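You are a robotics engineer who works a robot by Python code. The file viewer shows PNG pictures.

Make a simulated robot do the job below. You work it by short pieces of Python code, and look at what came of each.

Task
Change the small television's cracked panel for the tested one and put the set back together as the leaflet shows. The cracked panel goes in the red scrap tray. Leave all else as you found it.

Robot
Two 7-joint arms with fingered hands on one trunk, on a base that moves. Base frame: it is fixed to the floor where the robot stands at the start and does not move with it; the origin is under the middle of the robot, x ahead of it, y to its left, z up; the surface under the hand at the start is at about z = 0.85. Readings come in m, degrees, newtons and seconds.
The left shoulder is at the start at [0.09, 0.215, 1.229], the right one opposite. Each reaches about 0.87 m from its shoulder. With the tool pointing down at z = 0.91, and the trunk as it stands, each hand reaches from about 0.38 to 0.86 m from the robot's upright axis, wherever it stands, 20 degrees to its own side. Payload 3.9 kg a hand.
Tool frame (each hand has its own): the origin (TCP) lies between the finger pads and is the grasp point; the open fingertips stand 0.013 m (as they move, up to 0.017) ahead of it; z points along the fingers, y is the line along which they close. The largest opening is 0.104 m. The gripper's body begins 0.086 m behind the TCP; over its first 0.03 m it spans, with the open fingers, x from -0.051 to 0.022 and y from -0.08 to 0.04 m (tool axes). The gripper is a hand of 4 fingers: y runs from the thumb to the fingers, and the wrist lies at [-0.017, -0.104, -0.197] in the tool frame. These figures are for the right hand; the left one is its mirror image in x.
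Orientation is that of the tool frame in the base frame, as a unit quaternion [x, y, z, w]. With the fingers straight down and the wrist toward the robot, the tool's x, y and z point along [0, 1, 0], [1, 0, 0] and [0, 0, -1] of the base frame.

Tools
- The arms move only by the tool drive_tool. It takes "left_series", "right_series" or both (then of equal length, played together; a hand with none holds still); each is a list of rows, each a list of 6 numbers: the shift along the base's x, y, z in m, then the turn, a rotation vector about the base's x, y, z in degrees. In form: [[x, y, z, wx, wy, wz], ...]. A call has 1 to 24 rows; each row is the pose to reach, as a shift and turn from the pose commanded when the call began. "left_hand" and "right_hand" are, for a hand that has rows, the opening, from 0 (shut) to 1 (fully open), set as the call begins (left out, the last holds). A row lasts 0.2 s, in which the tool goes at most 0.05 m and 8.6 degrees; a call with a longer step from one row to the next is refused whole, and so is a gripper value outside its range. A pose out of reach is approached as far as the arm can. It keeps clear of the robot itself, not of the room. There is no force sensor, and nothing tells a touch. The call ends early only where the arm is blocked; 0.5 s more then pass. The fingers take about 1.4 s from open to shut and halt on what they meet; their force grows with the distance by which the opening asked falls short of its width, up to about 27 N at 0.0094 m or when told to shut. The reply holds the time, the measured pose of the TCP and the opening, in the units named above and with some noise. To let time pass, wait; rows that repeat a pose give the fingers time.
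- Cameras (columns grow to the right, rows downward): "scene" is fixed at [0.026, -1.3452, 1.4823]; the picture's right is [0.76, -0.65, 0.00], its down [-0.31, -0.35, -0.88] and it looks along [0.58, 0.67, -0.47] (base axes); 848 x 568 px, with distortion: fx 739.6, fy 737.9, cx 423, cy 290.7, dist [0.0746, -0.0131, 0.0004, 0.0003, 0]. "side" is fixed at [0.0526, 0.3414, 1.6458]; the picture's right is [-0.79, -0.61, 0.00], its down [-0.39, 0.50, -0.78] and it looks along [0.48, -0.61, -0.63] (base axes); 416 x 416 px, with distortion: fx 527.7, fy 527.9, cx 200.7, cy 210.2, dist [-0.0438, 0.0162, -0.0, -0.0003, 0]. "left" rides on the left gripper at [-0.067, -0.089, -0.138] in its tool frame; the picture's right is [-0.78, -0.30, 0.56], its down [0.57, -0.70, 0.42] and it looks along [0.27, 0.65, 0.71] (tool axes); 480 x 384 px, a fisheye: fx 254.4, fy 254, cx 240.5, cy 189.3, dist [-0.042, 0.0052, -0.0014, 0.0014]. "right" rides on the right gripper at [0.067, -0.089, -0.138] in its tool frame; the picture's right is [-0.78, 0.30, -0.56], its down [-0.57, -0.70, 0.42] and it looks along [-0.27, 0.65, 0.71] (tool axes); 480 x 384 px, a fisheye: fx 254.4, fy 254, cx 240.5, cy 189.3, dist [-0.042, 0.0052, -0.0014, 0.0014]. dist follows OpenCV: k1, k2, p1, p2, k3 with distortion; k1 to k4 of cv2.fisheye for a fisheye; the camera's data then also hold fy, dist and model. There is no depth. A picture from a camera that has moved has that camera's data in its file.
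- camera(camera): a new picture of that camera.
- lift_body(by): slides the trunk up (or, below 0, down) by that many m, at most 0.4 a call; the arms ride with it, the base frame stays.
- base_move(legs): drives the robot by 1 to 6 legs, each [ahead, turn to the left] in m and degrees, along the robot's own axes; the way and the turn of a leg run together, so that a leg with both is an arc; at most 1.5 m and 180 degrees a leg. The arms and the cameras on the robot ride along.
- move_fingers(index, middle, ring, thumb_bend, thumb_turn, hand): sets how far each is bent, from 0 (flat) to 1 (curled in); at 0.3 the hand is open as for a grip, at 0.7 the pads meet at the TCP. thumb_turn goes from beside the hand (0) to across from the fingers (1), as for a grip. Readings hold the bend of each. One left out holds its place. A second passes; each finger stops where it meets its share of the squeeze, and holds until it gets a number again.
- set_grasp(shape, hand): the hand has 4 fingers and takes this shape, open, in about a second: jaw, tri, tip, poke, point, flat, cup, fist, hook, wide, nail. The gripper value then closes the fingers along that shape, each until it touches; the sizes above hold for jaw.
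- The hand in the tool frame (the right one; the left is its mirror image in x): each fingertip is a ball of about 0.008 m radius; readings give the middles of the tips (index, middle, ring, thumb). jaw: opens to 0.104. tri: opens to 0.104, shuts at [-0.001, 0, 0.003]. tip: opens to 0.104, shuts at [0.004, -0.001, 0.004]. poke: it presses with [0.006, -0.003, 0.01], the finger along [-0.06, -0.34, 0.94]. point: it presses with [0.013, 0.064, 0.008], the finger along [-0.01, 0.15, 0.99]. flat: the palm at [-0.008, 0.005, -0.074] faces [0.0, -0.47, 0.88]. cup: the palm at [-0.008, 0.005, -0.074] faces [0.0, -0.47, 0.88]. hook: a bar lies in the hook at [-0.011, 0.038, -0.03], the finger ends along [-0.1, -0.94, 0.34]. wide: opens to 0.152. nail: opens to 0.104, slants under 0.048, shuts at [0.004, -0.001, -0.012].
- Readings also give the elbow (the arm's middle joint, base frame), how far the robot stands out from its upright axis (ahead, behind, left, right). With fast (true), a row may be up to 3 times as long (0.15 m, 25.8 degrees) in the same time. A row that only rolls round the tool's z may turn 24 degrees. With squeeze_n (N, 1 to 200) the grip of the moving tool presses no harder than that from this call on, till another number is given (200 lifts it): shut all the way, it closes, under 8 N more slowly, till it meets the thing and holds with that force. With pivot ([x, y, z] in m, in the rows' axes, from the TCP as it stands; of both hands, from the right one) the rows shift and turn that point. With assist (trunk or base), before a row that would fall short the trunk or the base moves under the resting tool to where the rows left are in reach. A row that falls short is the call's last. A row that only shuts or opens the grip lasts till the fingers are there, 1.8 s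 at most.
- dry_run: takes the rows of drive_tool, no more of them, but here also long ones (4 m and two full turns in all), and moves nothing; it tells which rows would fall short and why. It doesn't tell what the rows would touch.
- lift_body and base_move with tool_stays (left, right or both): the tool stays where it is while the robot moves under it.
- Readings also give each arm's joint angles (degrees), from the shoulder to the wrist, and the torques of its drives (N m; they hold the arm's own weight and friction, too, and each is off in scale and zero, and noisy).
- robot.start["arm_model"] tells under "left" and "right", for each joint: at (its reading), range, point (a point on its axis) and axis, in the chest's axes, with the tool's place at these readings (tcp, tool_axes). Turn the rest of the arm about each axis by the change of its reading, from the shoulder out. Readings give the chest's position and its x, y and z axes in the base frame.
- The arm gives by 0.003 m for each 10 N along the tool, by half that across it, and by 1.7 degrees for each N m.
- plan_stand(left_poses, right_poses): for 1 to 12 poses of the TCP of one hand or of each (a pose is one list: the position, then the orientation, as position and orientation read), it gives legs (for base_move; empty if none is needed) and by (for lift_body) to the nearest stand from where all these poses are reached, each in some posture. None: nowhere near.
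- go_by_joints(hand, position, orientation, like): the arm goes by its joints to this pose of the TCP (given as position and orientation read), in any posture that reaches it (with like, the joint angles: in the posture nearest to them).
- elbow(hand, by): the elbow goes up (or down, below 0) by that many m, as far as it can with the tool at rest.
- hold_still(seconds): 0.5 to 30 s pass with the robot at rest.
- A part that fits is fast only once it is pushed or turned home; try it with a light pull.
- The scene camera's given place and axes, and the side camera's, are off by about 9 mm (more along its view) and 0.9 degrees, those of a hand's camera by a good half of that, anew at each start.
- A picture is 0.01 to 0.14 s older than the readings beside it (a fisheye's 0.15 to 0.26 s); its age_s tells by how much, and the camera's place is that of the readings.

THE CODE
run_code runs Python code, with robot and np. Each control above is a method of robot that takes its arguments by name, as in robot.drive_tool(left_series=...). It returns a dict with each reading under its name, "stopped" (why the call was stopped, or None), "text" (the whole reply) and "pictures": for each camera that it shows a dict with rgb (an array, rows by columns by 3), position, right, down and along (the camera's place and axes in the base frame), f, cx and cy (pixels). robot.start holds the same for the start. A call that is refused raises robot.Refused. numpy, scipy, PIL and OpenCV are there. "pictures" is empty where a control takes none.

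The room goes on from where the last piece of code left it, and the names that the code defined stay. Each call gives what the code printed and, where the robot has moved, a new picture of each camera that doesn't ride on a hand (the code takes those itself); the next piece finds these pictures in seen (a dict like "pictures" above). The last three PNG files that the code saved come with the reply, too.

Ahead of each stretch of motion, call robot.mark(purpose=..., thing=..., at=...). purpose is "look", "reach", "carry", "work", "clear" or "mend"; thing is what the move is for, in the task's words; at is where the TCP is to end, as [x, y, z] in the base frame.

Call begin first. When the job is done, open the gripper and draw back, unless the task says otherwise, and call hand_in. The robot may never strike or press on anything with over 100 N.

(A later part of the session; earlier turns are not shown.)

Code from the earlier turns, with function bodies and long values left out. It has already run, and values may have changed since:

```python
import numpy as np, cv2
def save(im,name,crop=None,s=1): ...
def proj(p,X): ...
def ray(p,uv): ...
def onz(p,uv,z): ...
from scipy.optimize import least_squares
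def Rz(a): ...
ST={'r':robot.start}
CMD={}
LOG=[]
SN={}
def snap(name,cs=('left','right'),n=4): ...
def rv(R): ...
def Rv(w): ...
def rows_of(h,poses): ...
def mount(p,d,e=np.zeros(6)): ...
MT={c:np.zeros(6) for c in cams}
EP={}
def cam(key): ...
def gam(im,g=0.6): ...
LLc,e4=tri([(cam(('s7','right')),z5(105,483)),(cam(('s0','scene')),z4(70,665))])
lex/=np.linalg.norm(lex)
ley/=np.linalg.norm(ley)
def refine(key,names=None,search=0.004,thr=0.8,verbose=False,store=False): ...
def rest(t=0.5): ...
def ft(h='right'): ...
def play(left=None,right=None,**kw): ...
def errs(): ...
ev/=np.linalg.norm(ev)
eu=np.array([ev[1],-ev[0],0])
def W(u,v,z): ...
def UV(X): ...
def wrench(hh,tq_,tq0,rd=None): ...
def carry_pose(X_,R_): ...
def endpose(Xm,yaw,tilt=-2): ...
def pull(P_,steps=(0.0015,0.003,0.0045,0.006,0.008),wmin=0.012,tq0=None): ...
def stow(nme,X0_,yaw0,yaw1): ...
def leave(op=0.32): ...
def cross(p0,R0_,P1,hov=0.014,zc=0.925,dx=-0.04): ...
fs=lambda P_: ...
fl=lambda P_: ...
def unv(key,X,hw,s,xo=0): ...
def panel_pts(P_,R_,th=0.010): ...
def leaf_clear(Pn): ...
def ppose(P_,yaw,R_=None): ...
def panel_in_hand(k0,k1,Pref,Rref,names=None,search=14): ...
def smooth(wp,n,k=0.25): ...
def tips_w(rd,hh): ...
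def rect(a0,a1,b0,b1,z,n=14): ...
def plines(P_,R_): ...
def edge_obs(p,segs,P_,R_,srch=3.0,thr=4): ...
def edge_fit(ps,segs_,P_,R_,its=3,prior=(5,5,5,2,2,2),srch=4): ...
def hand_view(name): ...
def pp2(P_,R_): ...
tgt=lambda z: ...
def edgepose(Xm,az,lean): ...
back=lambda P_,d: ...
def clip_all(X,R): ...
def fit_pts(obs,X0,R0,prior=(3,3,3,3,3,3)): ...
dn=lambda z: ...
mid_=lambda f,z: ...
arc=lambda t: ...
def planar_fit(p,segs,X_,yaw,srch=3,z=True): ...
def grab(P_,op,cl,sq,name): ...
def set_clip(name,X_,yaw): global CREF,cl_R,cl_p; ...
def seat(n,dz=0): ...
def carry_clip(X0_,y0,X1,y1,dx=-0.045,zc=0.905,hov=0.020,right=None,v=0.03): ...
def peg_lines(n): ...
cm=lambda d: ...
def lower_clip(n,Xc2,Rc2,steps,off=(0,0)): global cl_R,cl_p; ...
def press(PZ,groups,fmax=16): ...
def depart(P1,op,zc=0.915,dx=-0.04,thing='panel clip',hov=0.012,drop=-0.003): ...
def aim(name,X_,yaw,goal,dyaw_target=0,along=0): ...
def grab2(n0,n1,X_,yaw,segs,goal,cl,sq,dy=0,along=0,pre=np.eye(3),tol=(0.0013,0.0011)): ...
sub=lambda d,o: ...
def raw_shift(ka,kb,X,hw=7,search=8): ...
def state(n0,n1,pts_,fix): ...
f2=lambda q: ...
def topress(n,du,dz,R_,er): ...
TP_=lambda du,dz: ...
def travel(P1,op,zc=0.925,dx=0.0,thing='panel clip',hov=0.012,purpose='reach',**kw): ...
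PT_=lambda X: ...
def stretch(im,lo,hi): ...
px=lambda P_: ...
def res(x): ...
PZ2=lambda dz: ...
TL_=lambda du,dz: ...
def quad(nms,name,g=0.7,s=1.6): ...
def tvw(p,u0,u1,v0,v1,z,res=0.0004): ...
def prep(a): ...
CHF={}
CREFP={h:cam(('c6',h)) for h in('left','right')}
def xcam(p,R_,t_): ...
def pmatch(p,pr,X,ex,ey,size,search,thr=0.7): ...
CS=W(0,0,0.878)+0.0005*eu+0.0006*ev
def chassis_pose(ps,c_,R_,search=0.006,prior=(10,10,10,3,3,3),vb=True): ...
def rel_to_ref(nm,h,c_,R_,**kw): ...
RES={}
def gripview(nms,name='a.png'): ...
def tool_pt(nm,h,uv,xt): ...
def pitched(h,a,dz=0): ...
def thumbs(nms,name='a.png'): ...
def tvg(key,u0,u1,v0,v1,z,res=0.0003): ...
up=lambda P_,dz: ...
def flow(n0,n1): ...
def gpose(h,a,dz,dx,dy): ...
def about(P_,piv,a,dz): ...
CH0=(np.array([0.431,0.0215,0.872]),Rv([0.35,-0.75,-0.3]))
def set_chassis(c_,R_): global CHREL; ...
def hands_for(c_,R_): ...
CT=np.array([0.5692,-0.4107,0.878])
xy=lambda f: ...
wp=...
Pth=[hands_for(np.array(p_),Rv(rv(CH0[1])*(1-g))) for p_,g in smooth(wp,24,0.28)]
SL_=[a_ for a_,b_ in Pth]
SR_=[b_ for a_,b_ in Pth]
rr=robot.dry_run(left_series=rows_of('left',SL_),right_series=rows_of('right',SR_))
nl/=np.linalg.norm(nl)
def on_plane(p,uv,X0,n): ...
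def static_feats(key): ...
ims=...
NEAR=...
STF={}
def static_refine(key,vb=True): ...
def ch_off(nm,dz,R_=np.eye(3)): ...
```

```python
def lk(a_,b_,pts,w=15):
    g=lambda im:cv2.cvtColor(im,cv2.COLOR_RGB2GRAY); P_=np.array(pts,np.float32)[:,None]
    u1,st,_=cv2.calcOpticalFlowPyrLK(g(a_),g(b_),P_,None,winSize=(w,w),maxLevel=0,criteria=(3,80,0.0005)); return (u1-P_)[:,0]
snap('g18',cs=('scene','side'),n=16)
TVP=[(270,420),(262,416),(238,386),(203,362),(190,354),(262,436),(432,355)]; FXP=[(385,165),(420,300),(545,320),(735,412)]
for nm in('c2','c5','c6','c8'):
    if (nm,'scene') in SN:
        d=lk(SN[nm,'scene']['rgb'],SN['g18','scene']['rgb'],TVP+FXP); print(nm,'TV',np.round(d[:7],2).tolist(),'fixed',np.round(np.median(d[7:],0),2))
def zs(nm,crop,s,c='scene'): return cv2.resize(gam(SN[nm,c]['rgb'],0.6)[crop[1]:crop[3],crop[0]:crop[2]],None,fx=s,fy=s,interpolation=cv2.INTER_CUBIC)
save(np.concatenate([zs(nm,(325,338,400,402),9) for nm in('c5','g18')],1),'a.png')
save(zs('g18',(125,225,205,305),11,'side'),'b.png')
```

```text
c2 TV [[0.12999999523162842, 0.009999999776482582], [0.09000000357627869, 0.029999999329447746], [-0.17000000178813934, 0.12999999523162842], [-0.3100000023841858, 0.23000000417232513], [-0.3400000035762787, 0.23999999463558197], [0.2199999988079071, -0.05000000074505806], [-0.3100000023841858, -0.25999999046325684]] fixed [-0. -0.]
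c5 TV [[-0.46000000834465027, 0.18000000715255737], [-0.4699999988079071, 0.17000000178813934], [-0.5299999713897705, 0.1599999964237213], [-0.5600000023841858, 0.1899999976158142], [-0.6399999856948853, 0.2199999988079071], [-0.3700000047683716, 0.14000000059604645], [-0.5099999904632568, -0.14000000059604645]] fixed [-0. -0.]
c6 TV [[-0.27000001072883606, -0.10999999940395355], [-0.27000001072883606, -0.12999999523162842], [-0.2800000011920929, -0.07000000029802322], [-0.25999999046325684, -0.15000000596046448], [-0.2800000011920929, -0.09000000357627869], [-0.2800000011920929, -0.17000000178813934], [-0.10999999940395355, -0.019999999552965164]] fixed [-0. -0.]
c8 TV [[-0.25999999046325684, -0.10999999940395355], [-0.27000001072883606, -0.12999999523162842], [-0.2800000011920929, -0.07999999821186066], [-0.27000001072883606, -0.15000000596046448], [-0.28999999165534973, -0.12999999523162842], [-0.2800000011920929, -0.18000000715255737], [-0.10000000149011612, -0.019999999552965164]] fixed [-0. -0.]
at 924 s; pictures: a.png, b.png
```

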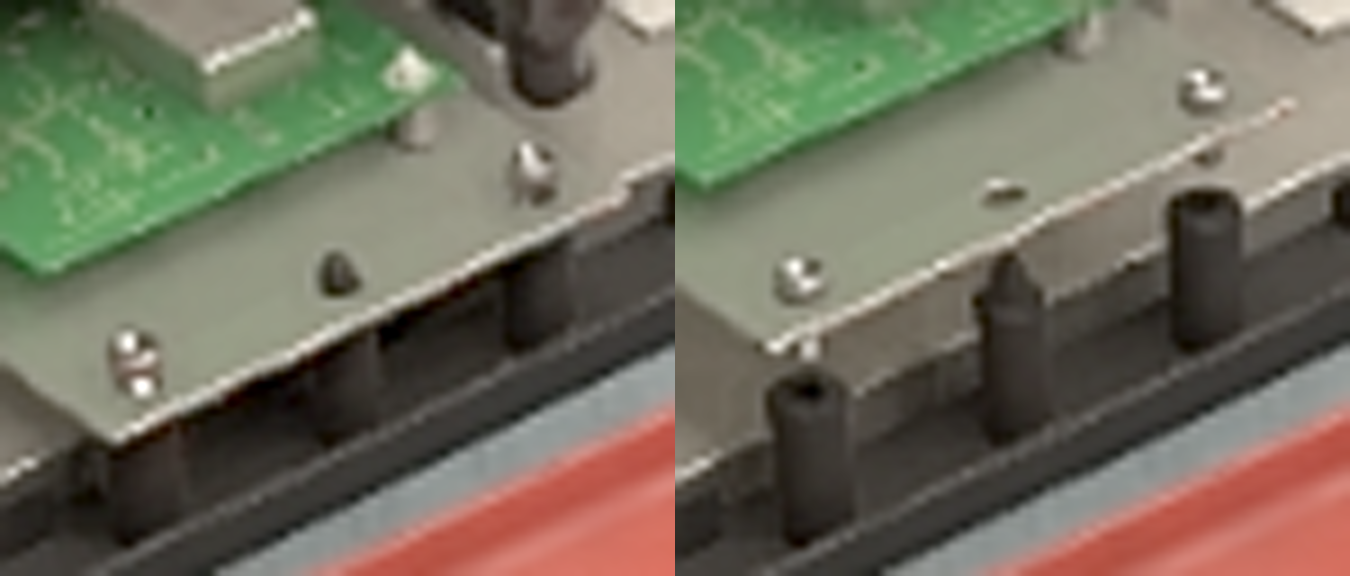

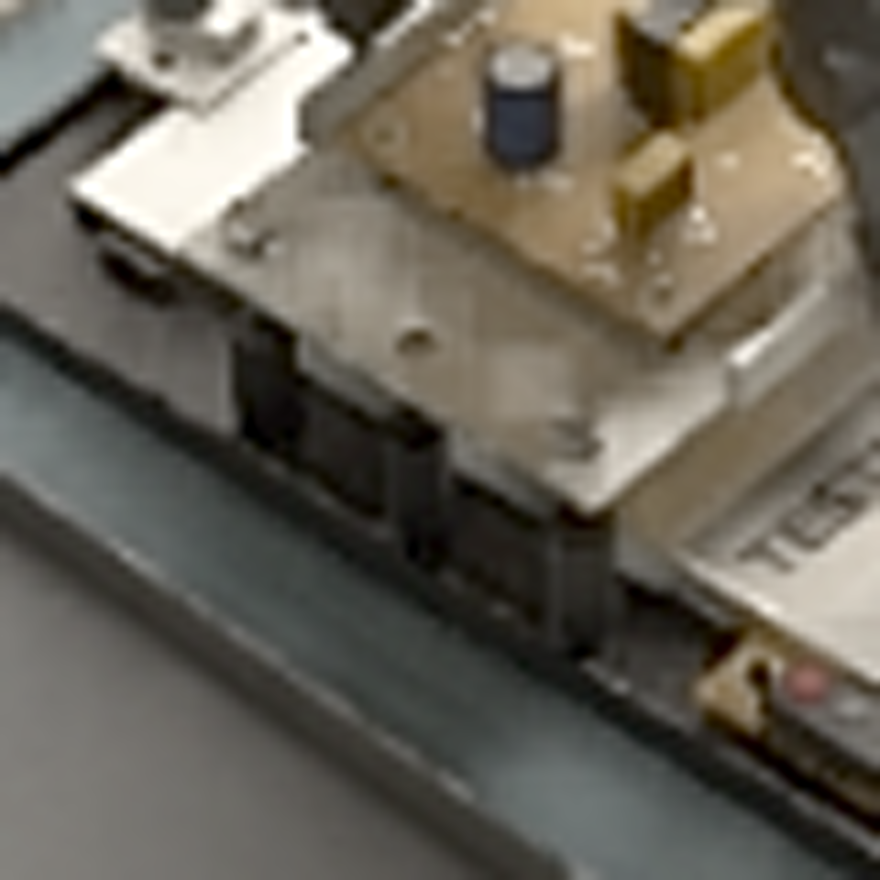

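```python
TGT={'left':np.array([0.0,0.1]),'right':np.array([0.5,0.1])}
EUV=np.c_[eu,ev,[0,0,1]]
def ch_step(nm,dzs,gain=1.0,pitch=True):
    """move the chassis so that its ends come over their seats, through the heights dzs"""
    E_={}; 
    for h,sg in(('left',1),('right',-1)):
        cc,RR=RES[nm,h][2:]; E_[h]=(cc+RR@(sg*0.1966*ev)-CS-sg*0.1966*ev)@EUV*1e3
    pit=np.mean([rv(RES[nm,h][3])[1] for h in CMD])-0.1
    dv=np.mean([TGT[h][1]-E_[h][1] for h in CMD]); du={h:TGT[h][0]-E_[h][0] for h in CMD}
    zc=np.mean([E_[h][2] for h in CMD])*1e-3; c0=CS+[0,0,zc]
    w=np.array([np.degrees((E_['right'][2]-E_['left'][2])/393.2),-pit if pitch else 0,np.degrees((du['right']-du['left'])/393.2)])*gain
    sh=(np.mean(list(du.values()))*eu+dv*ev)*1e-3*gain; print('shift',np.round(sh*1e3,1),'turn',np.round(w,2),'from dz',round(zc*1e3,1))
    out={h:[] for h in CMD}
    for i,dz in enumerate(dzs):
        g=min(1,(i+1)/max(1,len(dzs)-1)); R_=Rv(w*g)
        for h in CMD: out[h].append((c0+R_@(CMD[h][0]-c0)+sh*g+[0,0,dz-zc],R_@CMD[h][1]))
    return out
o_=ch_step('g18',[0.016,0.014,0.0125]); play(left=o_['left'],right=o_['right'],quiet=True); rest(); errs()
snap('g19',cs=('left','right','scene'),n=6)
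for h in CMD: EP['g19',h]=EP['g18',h].copy()
ch_off('g19',0.0125)
save(np.concatenate([zs(nm,(325,338,400,402),9) for nm in('g18','g19')],1),'a.png')
```

```text
shift [-0.1  0.6  0. ] turn [0.2  0.57 0.21] from dz 17.9
left err [-0.5 -0.3 -1.2] rot [ 0.  -0.3  0.1] w 0.1073  right err [-0.6  0.4 -0.9] rot [ 0.  -0.3  0.2] w 0.1067  
('g19', 'left') 45 near 3 [ 1.7 -0.7 -0.6] [0.16 0.06 0.3 ] med 0.05
    g19 left own end [-0.5 -0.  11.9] mid [ 0.3 -0.  11.6] turn [0.08 0.03 0.22]
('g19', 'right') 47 near 4 [ 1.  -0.2 -2.3] [-0.03 -0.24 -0.32] med 0.05
    g19 right own end [ 0.8 -0.2 11.8] mid [ 0.1 -0.2 11.7] turn [-0.01  0.09  0.21]
at 925 s; pictures: scene, side, a.png
```

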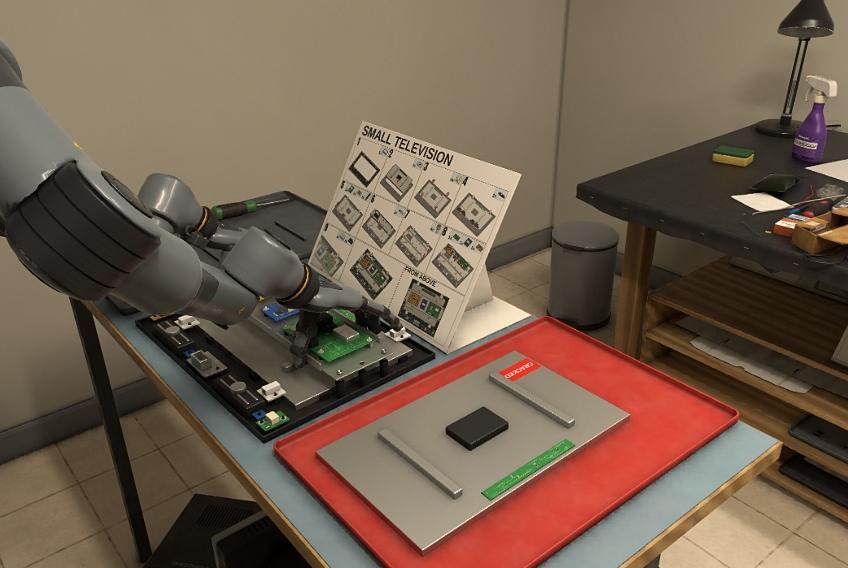

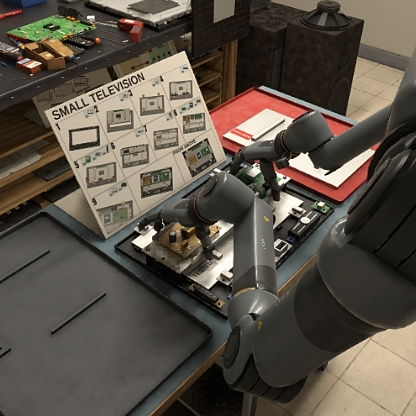

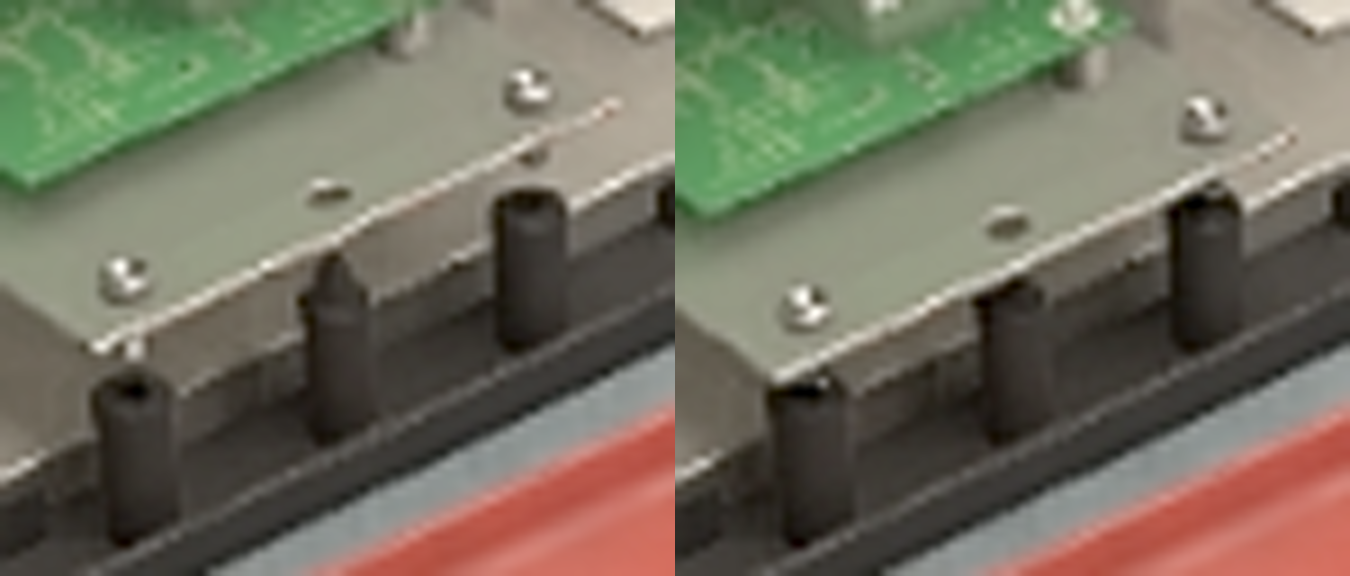

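```python
TQ1={h:ST['r'][h+'_joint torques'] for h in CMD}
TGT['right']=np.array([0.3,0.2])
o_=ch_step('g19',[0.0107,0.009,0.0072],gain=0.8); play(left=o_['left'],right=o_['right'],quiet=True); rest(); errs()
print([wrench(h,ST['r'][h+'_joint torques'],TQ1[h]) for h in CMD])
snap('g20',cs=('left','right','scene','side'),n=6)
for h in CMD: EP['g20',h]=EP['g19',h].copy()
ch_off('g20',0.007)
save(np.concatenate([zs(nm,(325,338,400,402),9) for nm in('g19','g20')],1),'a.png')
save(np.concatenate([zs(nm,(135,235,195,290),11,'side') for nm in('g18','g20')],1),'b.png')
save(np.concatenate([np.concatenate([zs(nm,(160,310,200,350),9,'left'),zs(nm,(285,305,325,345),9,'right')],0) for nm in('c6','g18','g19','g20')],1),'c.png')
```

```text
shift [0.  0.2 0. ] turn [-0.02  0.03 -0.11] from dz 11.8
left err [-1.8  0.5 -0.7] rot [-0.  -0.3  0.1] w 0.1073  right err [ 0.6  0.2 -0.2] rot [-0.  -0.4  0.2] w 0.1067  
[array([ 1.1,  0.7, -0.7]), array([ 0.7, -0.4, -1.4])]
('g20', 'left') 46 near 3 [ 0.8 -1.8 -1.6] [ 0.08 -0.02  0.23] med 0.06
    g20 left own end [-0.6  0.4  7.2] mid [-0.1  0.4  6.9] turn [ 0.07 -0.01  0.13]
('g20', 'right') 47 near 4 [ 1.5 -0.1 -2.1] [ 0.15 -0.2  -0.19] med 0.05
    g20 right own end [0.6 0.1 7. ] mid [-0.1  0.1  6.9] turn [-0.03  0.03  0.21]
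at 927 s; pictures: scene, side, a.png, b.png, c.png
```

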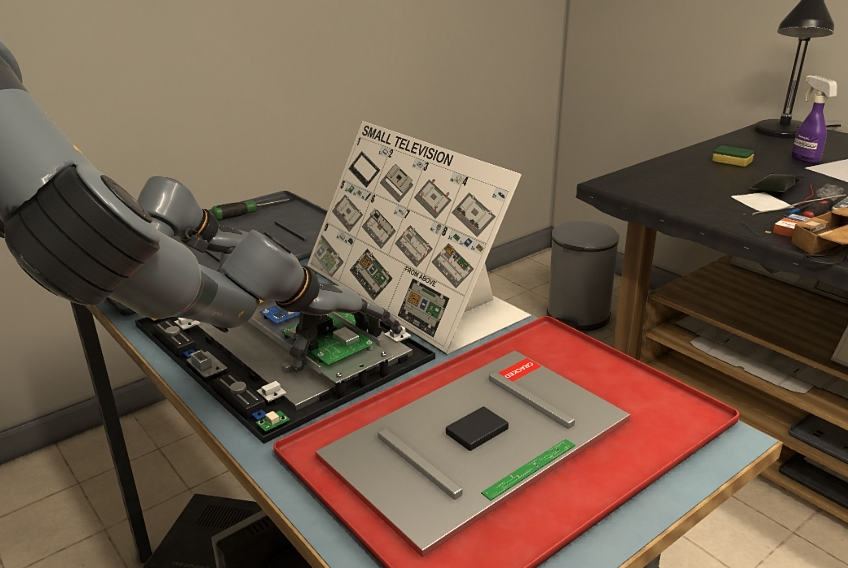

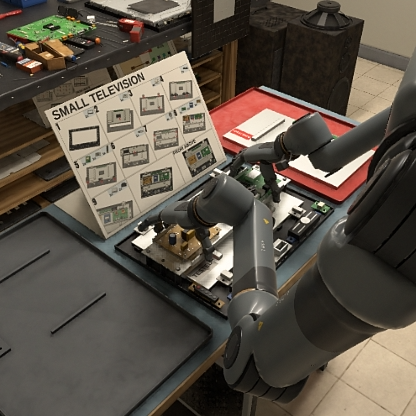

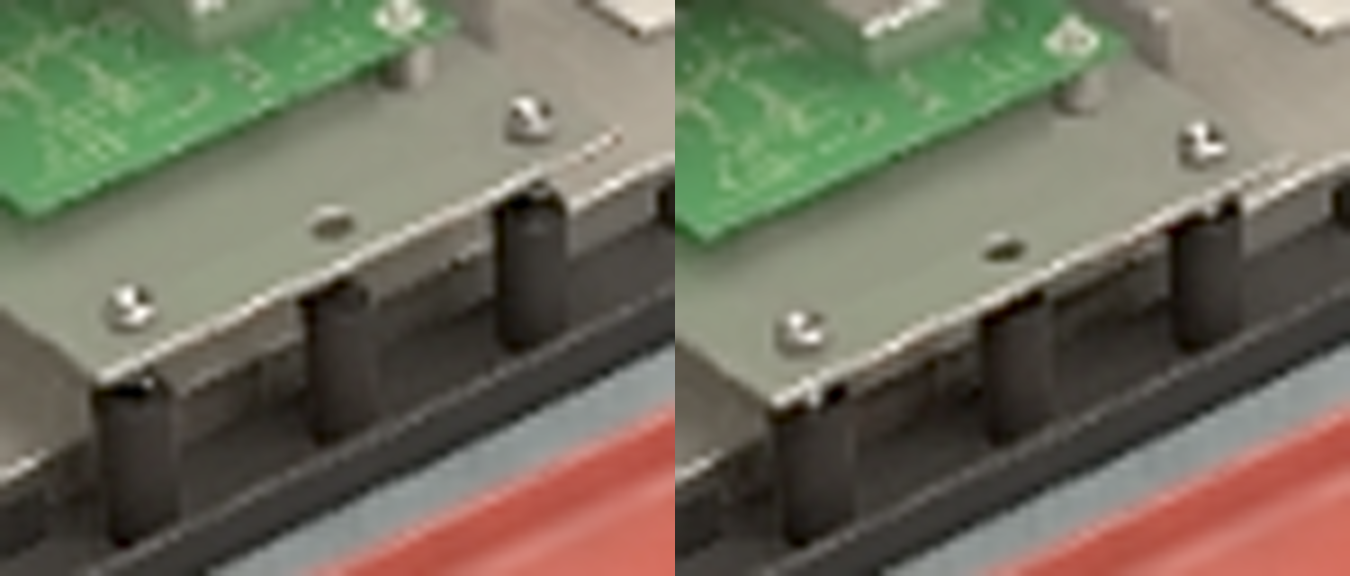

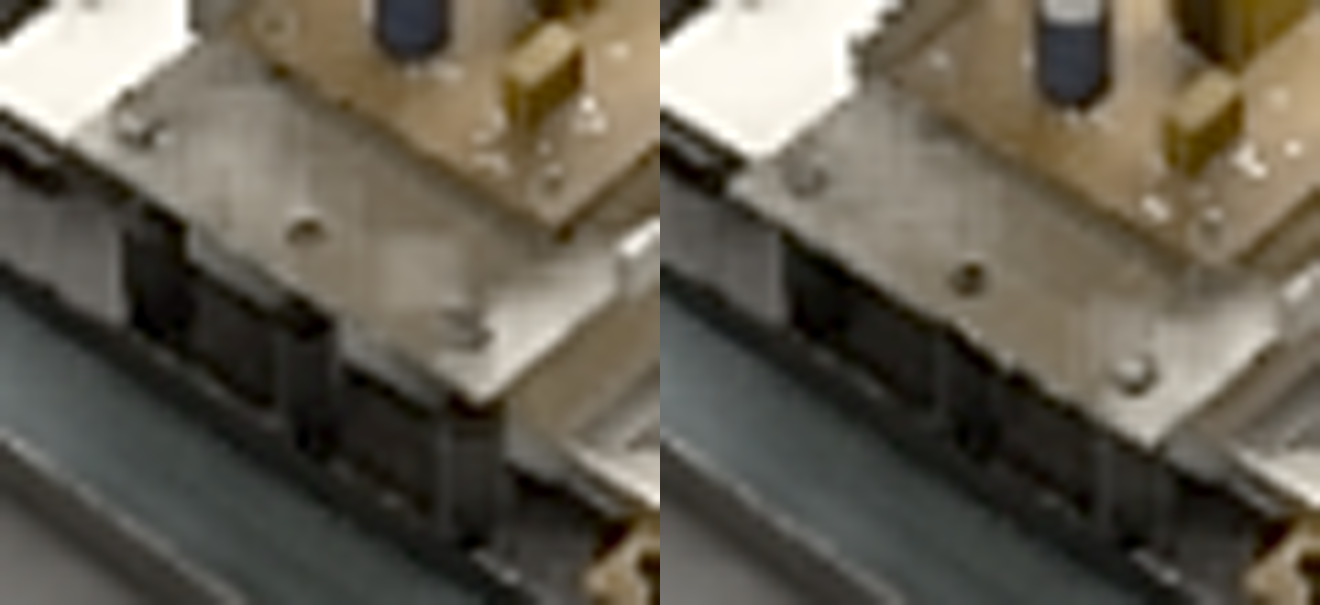

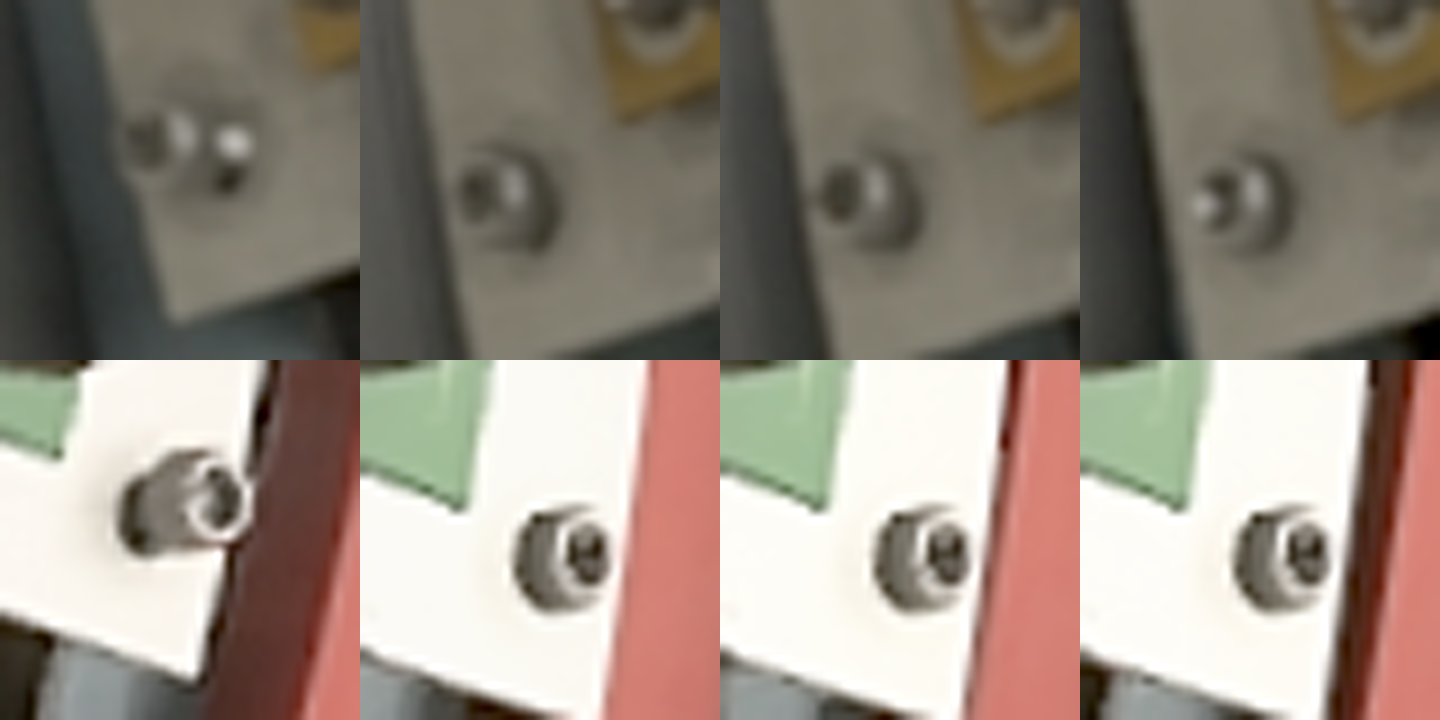

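```python
o_=ch_step('g20',[0.005,0.003,0.001,-0.0008],gain=0.7); play(left=o_['left'],right=o_['right'],quiet=True); rest(); errs()
print([wrench(h,ST['r'][h+'_joint torques'],TQ1[h]) for h in CMD])
snap('g21',cs=('left','right','scene','side'),n=6)
for h in CMD: EP['g21',h]=EP['g20',h].copy()
ch_off('g21',0.0)
save(np.concatenate([zs(nm,(325,338,400,402),9) for nm in('c5','g21')],1),'a.png')
save(np.concatenate([zs(nm,(135,235,195,290),11,'side') for nm in('g20','g21')],1),'b.png')
save(np.concatenate([np.concatenate([zs(nm,(160,310,200,350),9,'left'),zs(nm,(285,305,325,345),9,'right')],0) for nm in('c6','g20','g21')],1),'c.png')
```

```text
shift [ 0.1 -0.   0. ] turn [-0.01  0.06 -0.09] from dz 7.1
left err [-0.5  0.2  0.7] rot [ 0.1 -0.2  0.1] w 0.1073  right err [-0.5  0.4  0.6] rot [ 0.1 -0.1  0.1] w 0.1066  
[array([ 0.7,  1.7, -1. ]), array([-1.1, -0.6, -1.4])]
('g21', 'left') 46 near 2 [ 1.4 -1.1 -1.7] [ 0.27 -0.02  0.32] med 0.06
    g21 left own end [0.5 0.6 0.6] mid [0.2 0.6 0.1] turn [ 0.14  0.12 -0.08]
('g21', 'right') 48 near 4 [ 2.8 -0.  -2.1] [ 0.01 -0.17 -0.25] med 0.06
    g21 right own end [-0.4  0.6  0.4] mid [0.2 0.6 0.3] turn [-0.04  0.16 -0.18]
at 928 s; pictures: scene, side, a.png, b.png, c.png
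```

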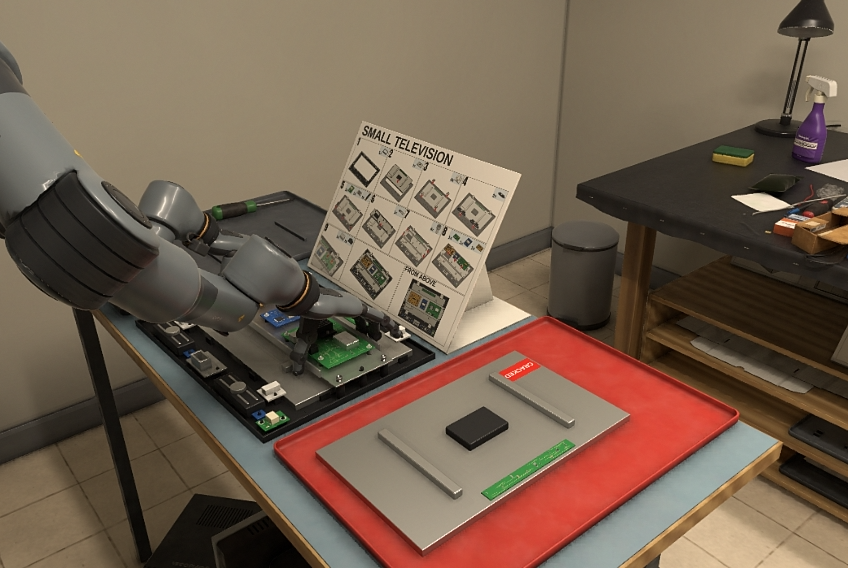

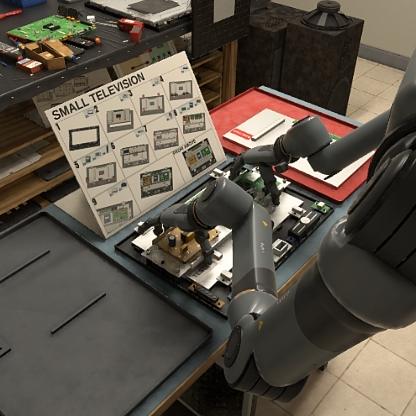

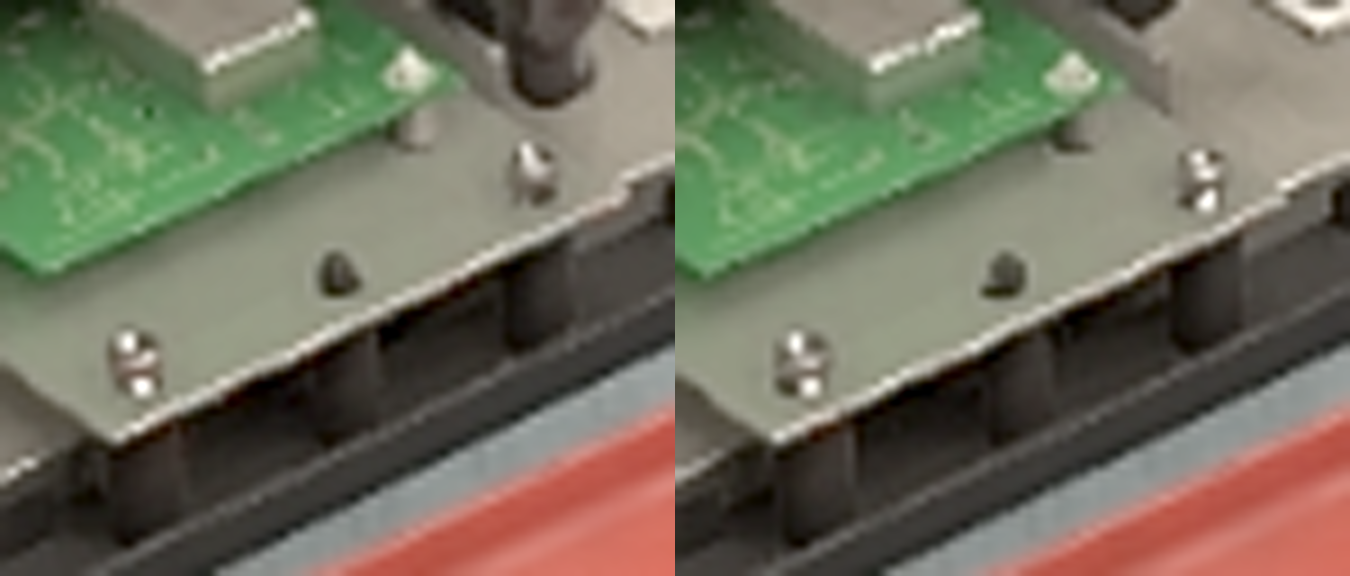

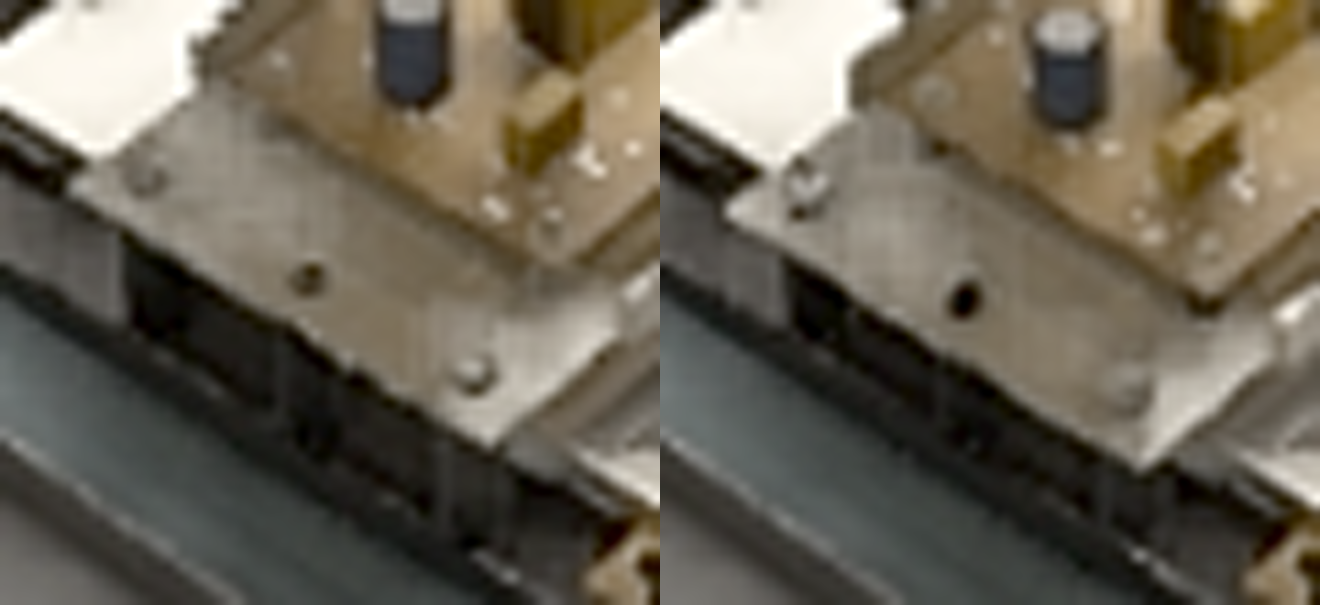

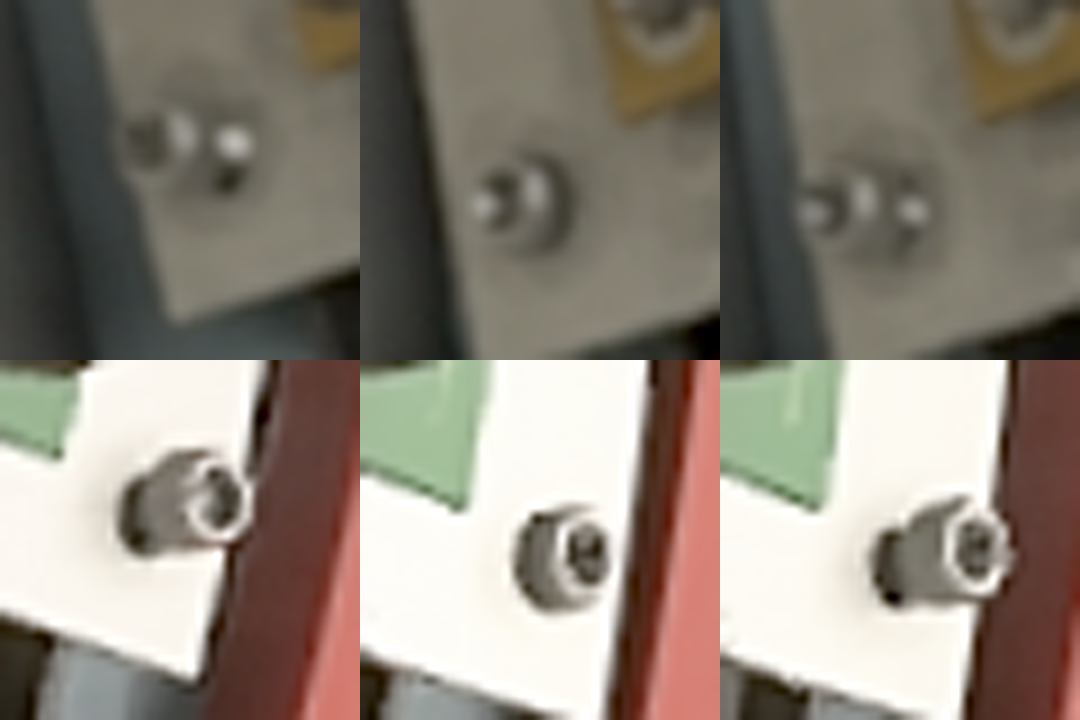

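```python
ref=[L_ for L_ in LOG if abs(L_['time_s']-529.9)<0.06][0]
for L_ in LOG:
    if 521<L_['time_s']<526 or 529.5<L_['time_s']<537:
        o=''
        for h in CMD:
            o+=' %s z %.4f cmd %s F %s'%(h,L_[h+'_position'][2],round(L_['cmd'][h][0][2],4) if 'cmd' in L_ and h in L_['cmd'] else '-',wrench(h,L_[h+'_joint torques'],ref[h+'_joint torques'],L_))
        print(L_['time_s'],o)
for nm in('c6','c8'):
    print(nm,np.round(lk(SN['c5','scene']['rgb'],SN[nm,'scene']['rgb'],TVP),2).tolist())
```

```text
521.5  left z 0.8850 cmd 0.8832 F [ 0.8  0.1 -0. ] right z 0.8837 cmd 0.8832 F [-1.3 -0.2  2.9]
522.6  left z 0.8858 cmd 0.8832 F [ 0.1  0.7 -2.2] right z 0.8861 cmd 0.8832 F [-2.6  0.9 -1.1]
523.2  left z 0.8865 cmd - F [-2.3  0.7 -2.8] right z 0.8866 cmd - F [-2.   1.  -1.4]
524.9  left z 0.8994 cmd 0.8992 F [-0.1  0.8 -0.7] right z 0.9004 cmd 0.8992 F [ 2.8 -1.4 -3.7]
525.4  left z 0.8997 cmd - F [-2.1  2.4  1.3] right z 0.9004 cmd - F [ 2.4 -0.4 -3.9]
529.9  left z 0.8769 cmd 0.8765 F [0. 0. 0.] right z 0.8771 cmd 0.8765 F [0. 0. 0.]
531.2  left z 0.8761 cmd - F [-6.8  0.7  1.7] right z 0.8753 cmd - F [ 0.2 -0.8  2.2]
532.3  left z 0.8769 cmd - F [-4.7  0.2  0.5] right z 0.8753 cmd - F [-3.9 -0.3  2.2]
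532.8  left z 0.8769 cmd - F [-4.6  0.5  1.3] right z 0.8754 cmd - F [-3.7 -0.7  2. ]
533.7  left z 0.8782 cmd 0.8795 F [-0.1  1.   3.9] right z 0.8774 cmd 0.8795 F [-2.1 -2.6  6.3]
534.6  left z 0.8812 cmd 0.8825 F [ 2.7 -0.   3.8] right z 0.8811 cmd 0.8825 F [-0.1 -1.4  4.5]
535.4  left z 0.8858 cmd 0.8875 F [ 3.  -0.7  2.9] right z 0.8874 cmd 0.8875 F [ 0.2 -1.3  5.5]
536.1  left z 0.8950 cmd 0.8945 F [-0.1  2.2  6.2] right z 0.8931 cmd 0.8945 F [ 0.5 -0.9  4.2]
536.6  left z 0.8948 cmd - F [1.1 0.9 4.4] right z 0.8932 cmd - F [-0.6 -1.5  4.8]
c6 [[-0.23000000417232513, 0.28999999165534973], [-0.23000000417232513, 0.2800000011920929], [-0.33000001311302185, 0.2199999988079071], [-0.4300000071525574, 0.2800000011920929], [-0.4000000059604645, 0.28999999165534973], [-0.10999999940395355, 0.28999999165534973], [-0.4300000071525574, -0.11999999731779099]]
c8 [[-0.23000000417232513, 0.28999999165534973], [-0.23000000417232513, 0.27000001072883606], [-0.33000001311302185, 0.23000000417232513], [-0.41999998688697815, 0.28999999165534973], [-0.3700000047683716, 0.3100000023841858], [-0.11999999731779099, 0.30000001192092896], [-0.4300000071525574, -0.12999999523162842]]
at 928 s; pictures: none, as the robot has not moved
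```

```python
N0={h:(CMD[h][0].copy(),CMD[h][1].copy()) for h in CMD}
robot.mark(purpose='work',thing='chassis',at=[float(v) for v in N0['left'][0]-[0,0,0.003]])
def bz(zs_,ref_=TQ1):
    play(left=[up(N0['left'],z) for z in zs_],right=[up(N0['right'],z) for z in zs_],quiet=True); errs(); F_=[wrench(h,ST['r'][h+'_joint torques'],ref_[h]) for h in CMD]; print(zs_[-1],F_); return F_
F_=bz([-0.003,-0.0065])
if max(F_[0][2],F_[1][2])>-17: F_=bz([-0.009])
snap('g22',cs=('left','right','scene'),n=2)
bz([-0.003,0.001,0.0035,0.005]); rest(); errs(); print([wrench(h,ST['r'][h+'_joint torques'],TQ1[h]) for h in CMD])
snap('g23',cs=('left','right','scene'),n=4)
for nm in('g22','g23'):
    for h in CMD: EP[nm,h]=EP['g21',h].copy()
    ch_off(nm,0.0)
save(np.concatenate([zs(nm,(325,338,400,402),6) for nm in('g21','g22','g23')],1),'a.png')
ft('left'); ft('right')
```

```text
left err [2.6 0.7 5.1] rot [-0.   0.   0.6] w 0.1001  right err [1.3 0.  6.2] rot [ 0.1 -0.1 -0.1] w 0.1002  
-0.0065 [array([-4.3, -1.4, -8.8]), array([-2.8,  2.5, -8.9])]
left err [2.7 0.6 7.3] rot [-0.   0.   0.6] w 0.1000  right err [1.7 0.3 8.2] rot [ 0.1  0.1 -0.1] w 0.1002  
-0.009 [array([ -0.8,  -5. , -15.8]), array([ -1.5,   5. , -14.6])]
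left err [-0.  -0.7 -3. ] rot [0.2 0.2 0.4] w 0.0995  right err [-2.  -1.2 -3.1] rot [ 0.2  0.2 -0.2] w 0.0999  
0.005 [array([-0.5,  0.1,  4.5]), array([-2.9,  1.3,  7.4])]
left err [-0.  -0.1 -2.9] rot [-0.  -0.2  0.4] w 0.0995  right err [-0.3 -0.4  1.6] rot [ 0.1 -0.2 -0.2] w 0.1003  
[array([-0.6, -2.3,  2.2]), array([-1.4,  2.4,  0.2])]
('g22', 'left') 45 near 2 [ 1.5 -1.7 -0.8] [0.24 0.21 0.3 ] med 0.05
    g22 left own end [-0.6  0.5  0.5] mid [-0.4  0.5  0.1] turn [0.13 0.13 0.06]
('g22', 'right') 48 near 4 [2.6 0.5 0.3] [ 0.1  -0.3  -0.23] med 0.05
    g22 right own end [-0.1  0.6 -0. ] mid [-0.3  0.6  0. ] turn [0.01 0.1  0.06]
('g23', 'left') 42 near 1 [ 1.1 -0.5 -1. ] [0.12 0.05 0.17] med 0.05
    g23 left own end [-0.9  0.2  3.3] mid [-2.6  0.2  3.3] turn [-0.03 -1.06 -0.49]
('g23', 'right') 43 near 0 [ 1.8  0.3 -4.3] [ 0.02 -0.27 -0.3 ] med 0.04
    g23 right own end [-3.3 -0.1  4.9] mid [-2.3 -0.1  4.2] turn [-0.22 -0.84 -0.28]
[[-11.5, 45.2, 4.4], [10.9, 43.8, 4.3], [36.9, 83.9, -11.0], [-2.7, -67.4, -4.0]] [0.4, 0.43, 0.12, 0.0, 0.96] 0.0995
[[10.9, 44.7, 2.9], [-11.4, 42.9, 3.7], [-36.4, 83.1, -11.6], [3.2, -70.0, -4.1]] [0.42, 0.43, 0.12, 0.0, 0.95] 0.1003
at 931 s; pictures: scene, side, a.png
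```

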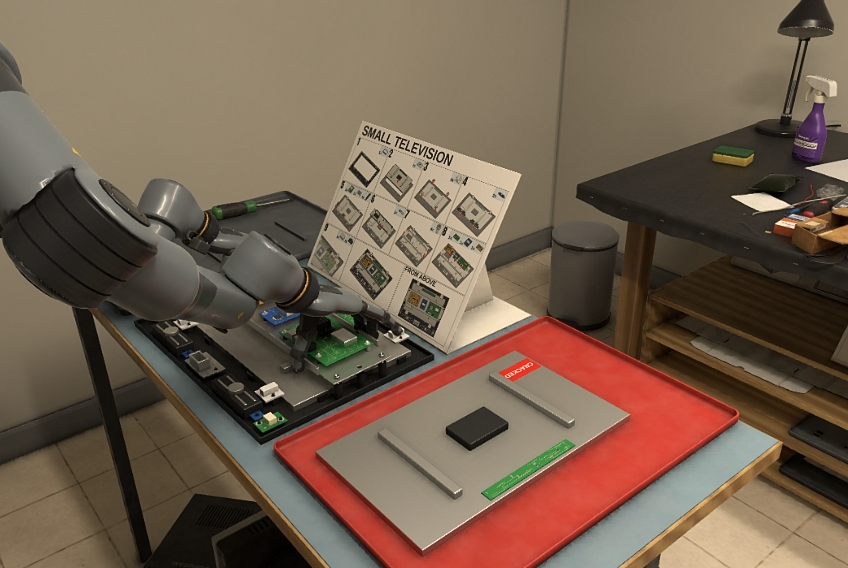

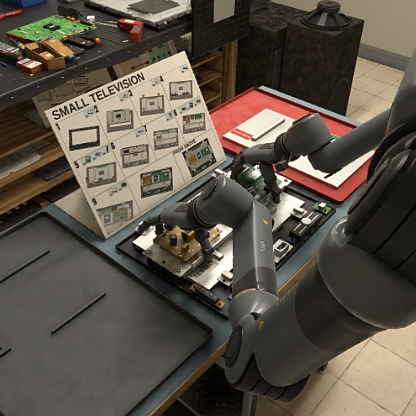

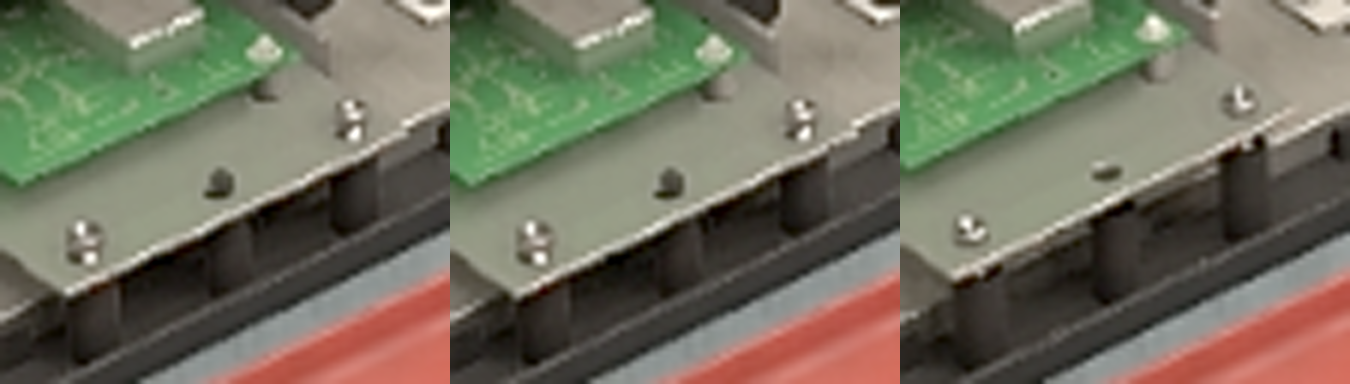

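```python
def tv_shift(n0,n1):
    pts=np.array(TVP[:6]+[(432,355),(398,332),(273,392)],float); zz=[0.862,0.862,0.876,0.875,0.862,0.86,0.86,0.876,0.876]
    p=cam((n0,'scene')); X=np.array([onz(p,u_,z_)[0] for u_,z_ in zip(pts,zz)])[:7]
    g=lambda im:cv2.cvtColor(im,cv2.COLOR_RGB2GRAY); P_=pts[:7].astype(np.float32)[:,None]
    u1=cv2.calcOpticalFlowPyrLK(g(SN[n0,'scene']['rgb']),g(SN[n1,'scene']['rgb']),P_,None,winSize=(15,15),maxLevel=1,criteria=(3,80,0.0005))[0][:,0]
    c=W(0,0,0.86); f=lambda x:(proj(p,(X-c)@Rz(x[2]).T+c+[x[0]*1e-3,x[1]*1e-3,0])-u1).ravel()/0.05
    s=least_squares(f,np.zeros(3),loss='soft_l1'); print(n0,'->',n1,'TV shift',np.round(s.x,2),'res',np.round(np.abs(s.fun).max()*0.05,2)); return s.x
snap('g23',cs=('scene',),n=10)
for a_,b_ in(('g18','g21'),('g18','g22'),('g18','g23')): x_=tv_shift(a_,b_)
save(np.concatenate([zs(nm,(120,270,450,450),2) for nm in('g21','g23')],1),'a.png')
```

```text
g18 -> g21 TV shift [-0.1   0.04 -0.  ] res 0.06
g18 -> g22 TV shift [-0.12  0.03 -0.  ] res 0.06
g18 -> g23 TV shift [-2.74 -0.56 -0.31] res 0.26
at 931 s; pictures: a.png
```

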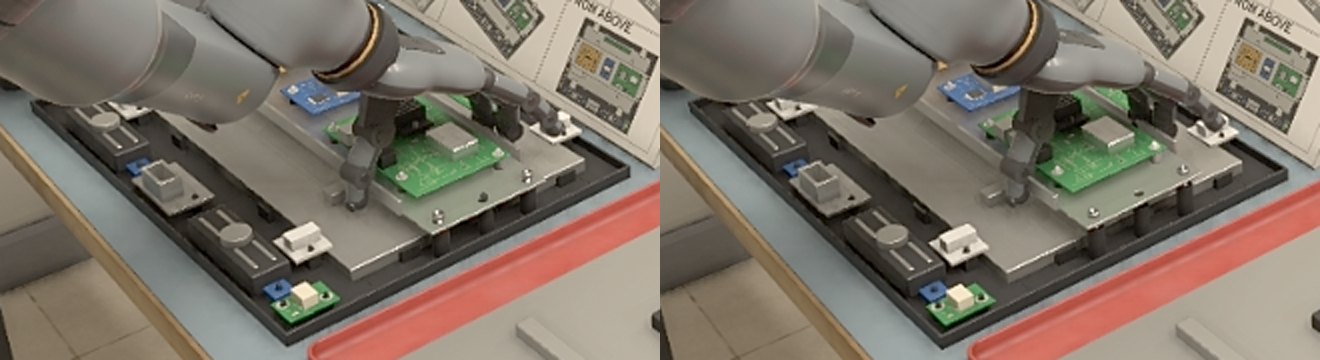

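```python
TGT={'left':np.array([-1.4,0.0]),'right':np.array([-3.6,0.0])}
robot.mark(purpose='mend',thing='chassis',at=[float(v) for v in N0['left'][0]])
snap('g23',cs=('side',),n=6)
o_=ch_step('g23',[0.0058,0.0070],gain=0.8); play(left=o_['left'],right=o_['right'],quiet=True); rest(); errs()
print([wrench(h,ST['r'][h+'_joint torques'],TQ1[h]) for h in CMD])
snap('g24',cs=('left','right','scene','side'),n=6)
for h in CMD: EP['g24',h]=EP['g23',h].copy()
ch_off('g24',0.007); x_=tv_shift('g18','g24')
save(np.concatenate([zs(nm,(322,338,397,402),9) for nm in('g23','g24')],1),'a.png')
save(np.concatenate([zs(nm,(110,225,200,305),5,'side') for nm in('g21','g23','g24')],1),'b.png')
save(np.concatenate([np.concatenate([zs(nm,(160,310,200,350),9,'left'),zs(nm,(285,305,325,345),9,'right')],0) for nm in('g21','g23','g24')],1),'c.png')
```

```text
shift [-0.3 -0.  -0. ] turn [0.18 0.84 0.02] from dz 4.1
left err [-0.9  0.8 -1.7] rot [0.1 0.1 0.3] w 0.0995  right err [ 0.1 -0.   0.9] rot [ 0.1 -0.1 -0.2] w 0.0997  
[array([-2.4, -2.1,  2.2]), array([-0.7,  2.7,  0.3])]
('g24', 'left') 41 near 0 [ 2.  -1.9 -0.3] [0.12 0.02 0.19] med 0.04
    g24 left own end [-1.9  0.8  8.6] mid [-2.6  0.8  8.7] turn [-0.05  0.11 -0.21]
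('g24', 'right') 43 near 0 [ 1.1  0.3 -1.8] [ 0.03 -0.19 -0.33] med 0.04
    g24 right own end [-3.1  0.8  9.1] mid [-2.5  0.8  8.7] turn [-0.12 -0.01 -0.18]
g18 -> g24 TV shift [-3.01 -0.31 -0.23] res 0.15
at 932 s; pictures: scene, side, a.png, b.png, c.png
```

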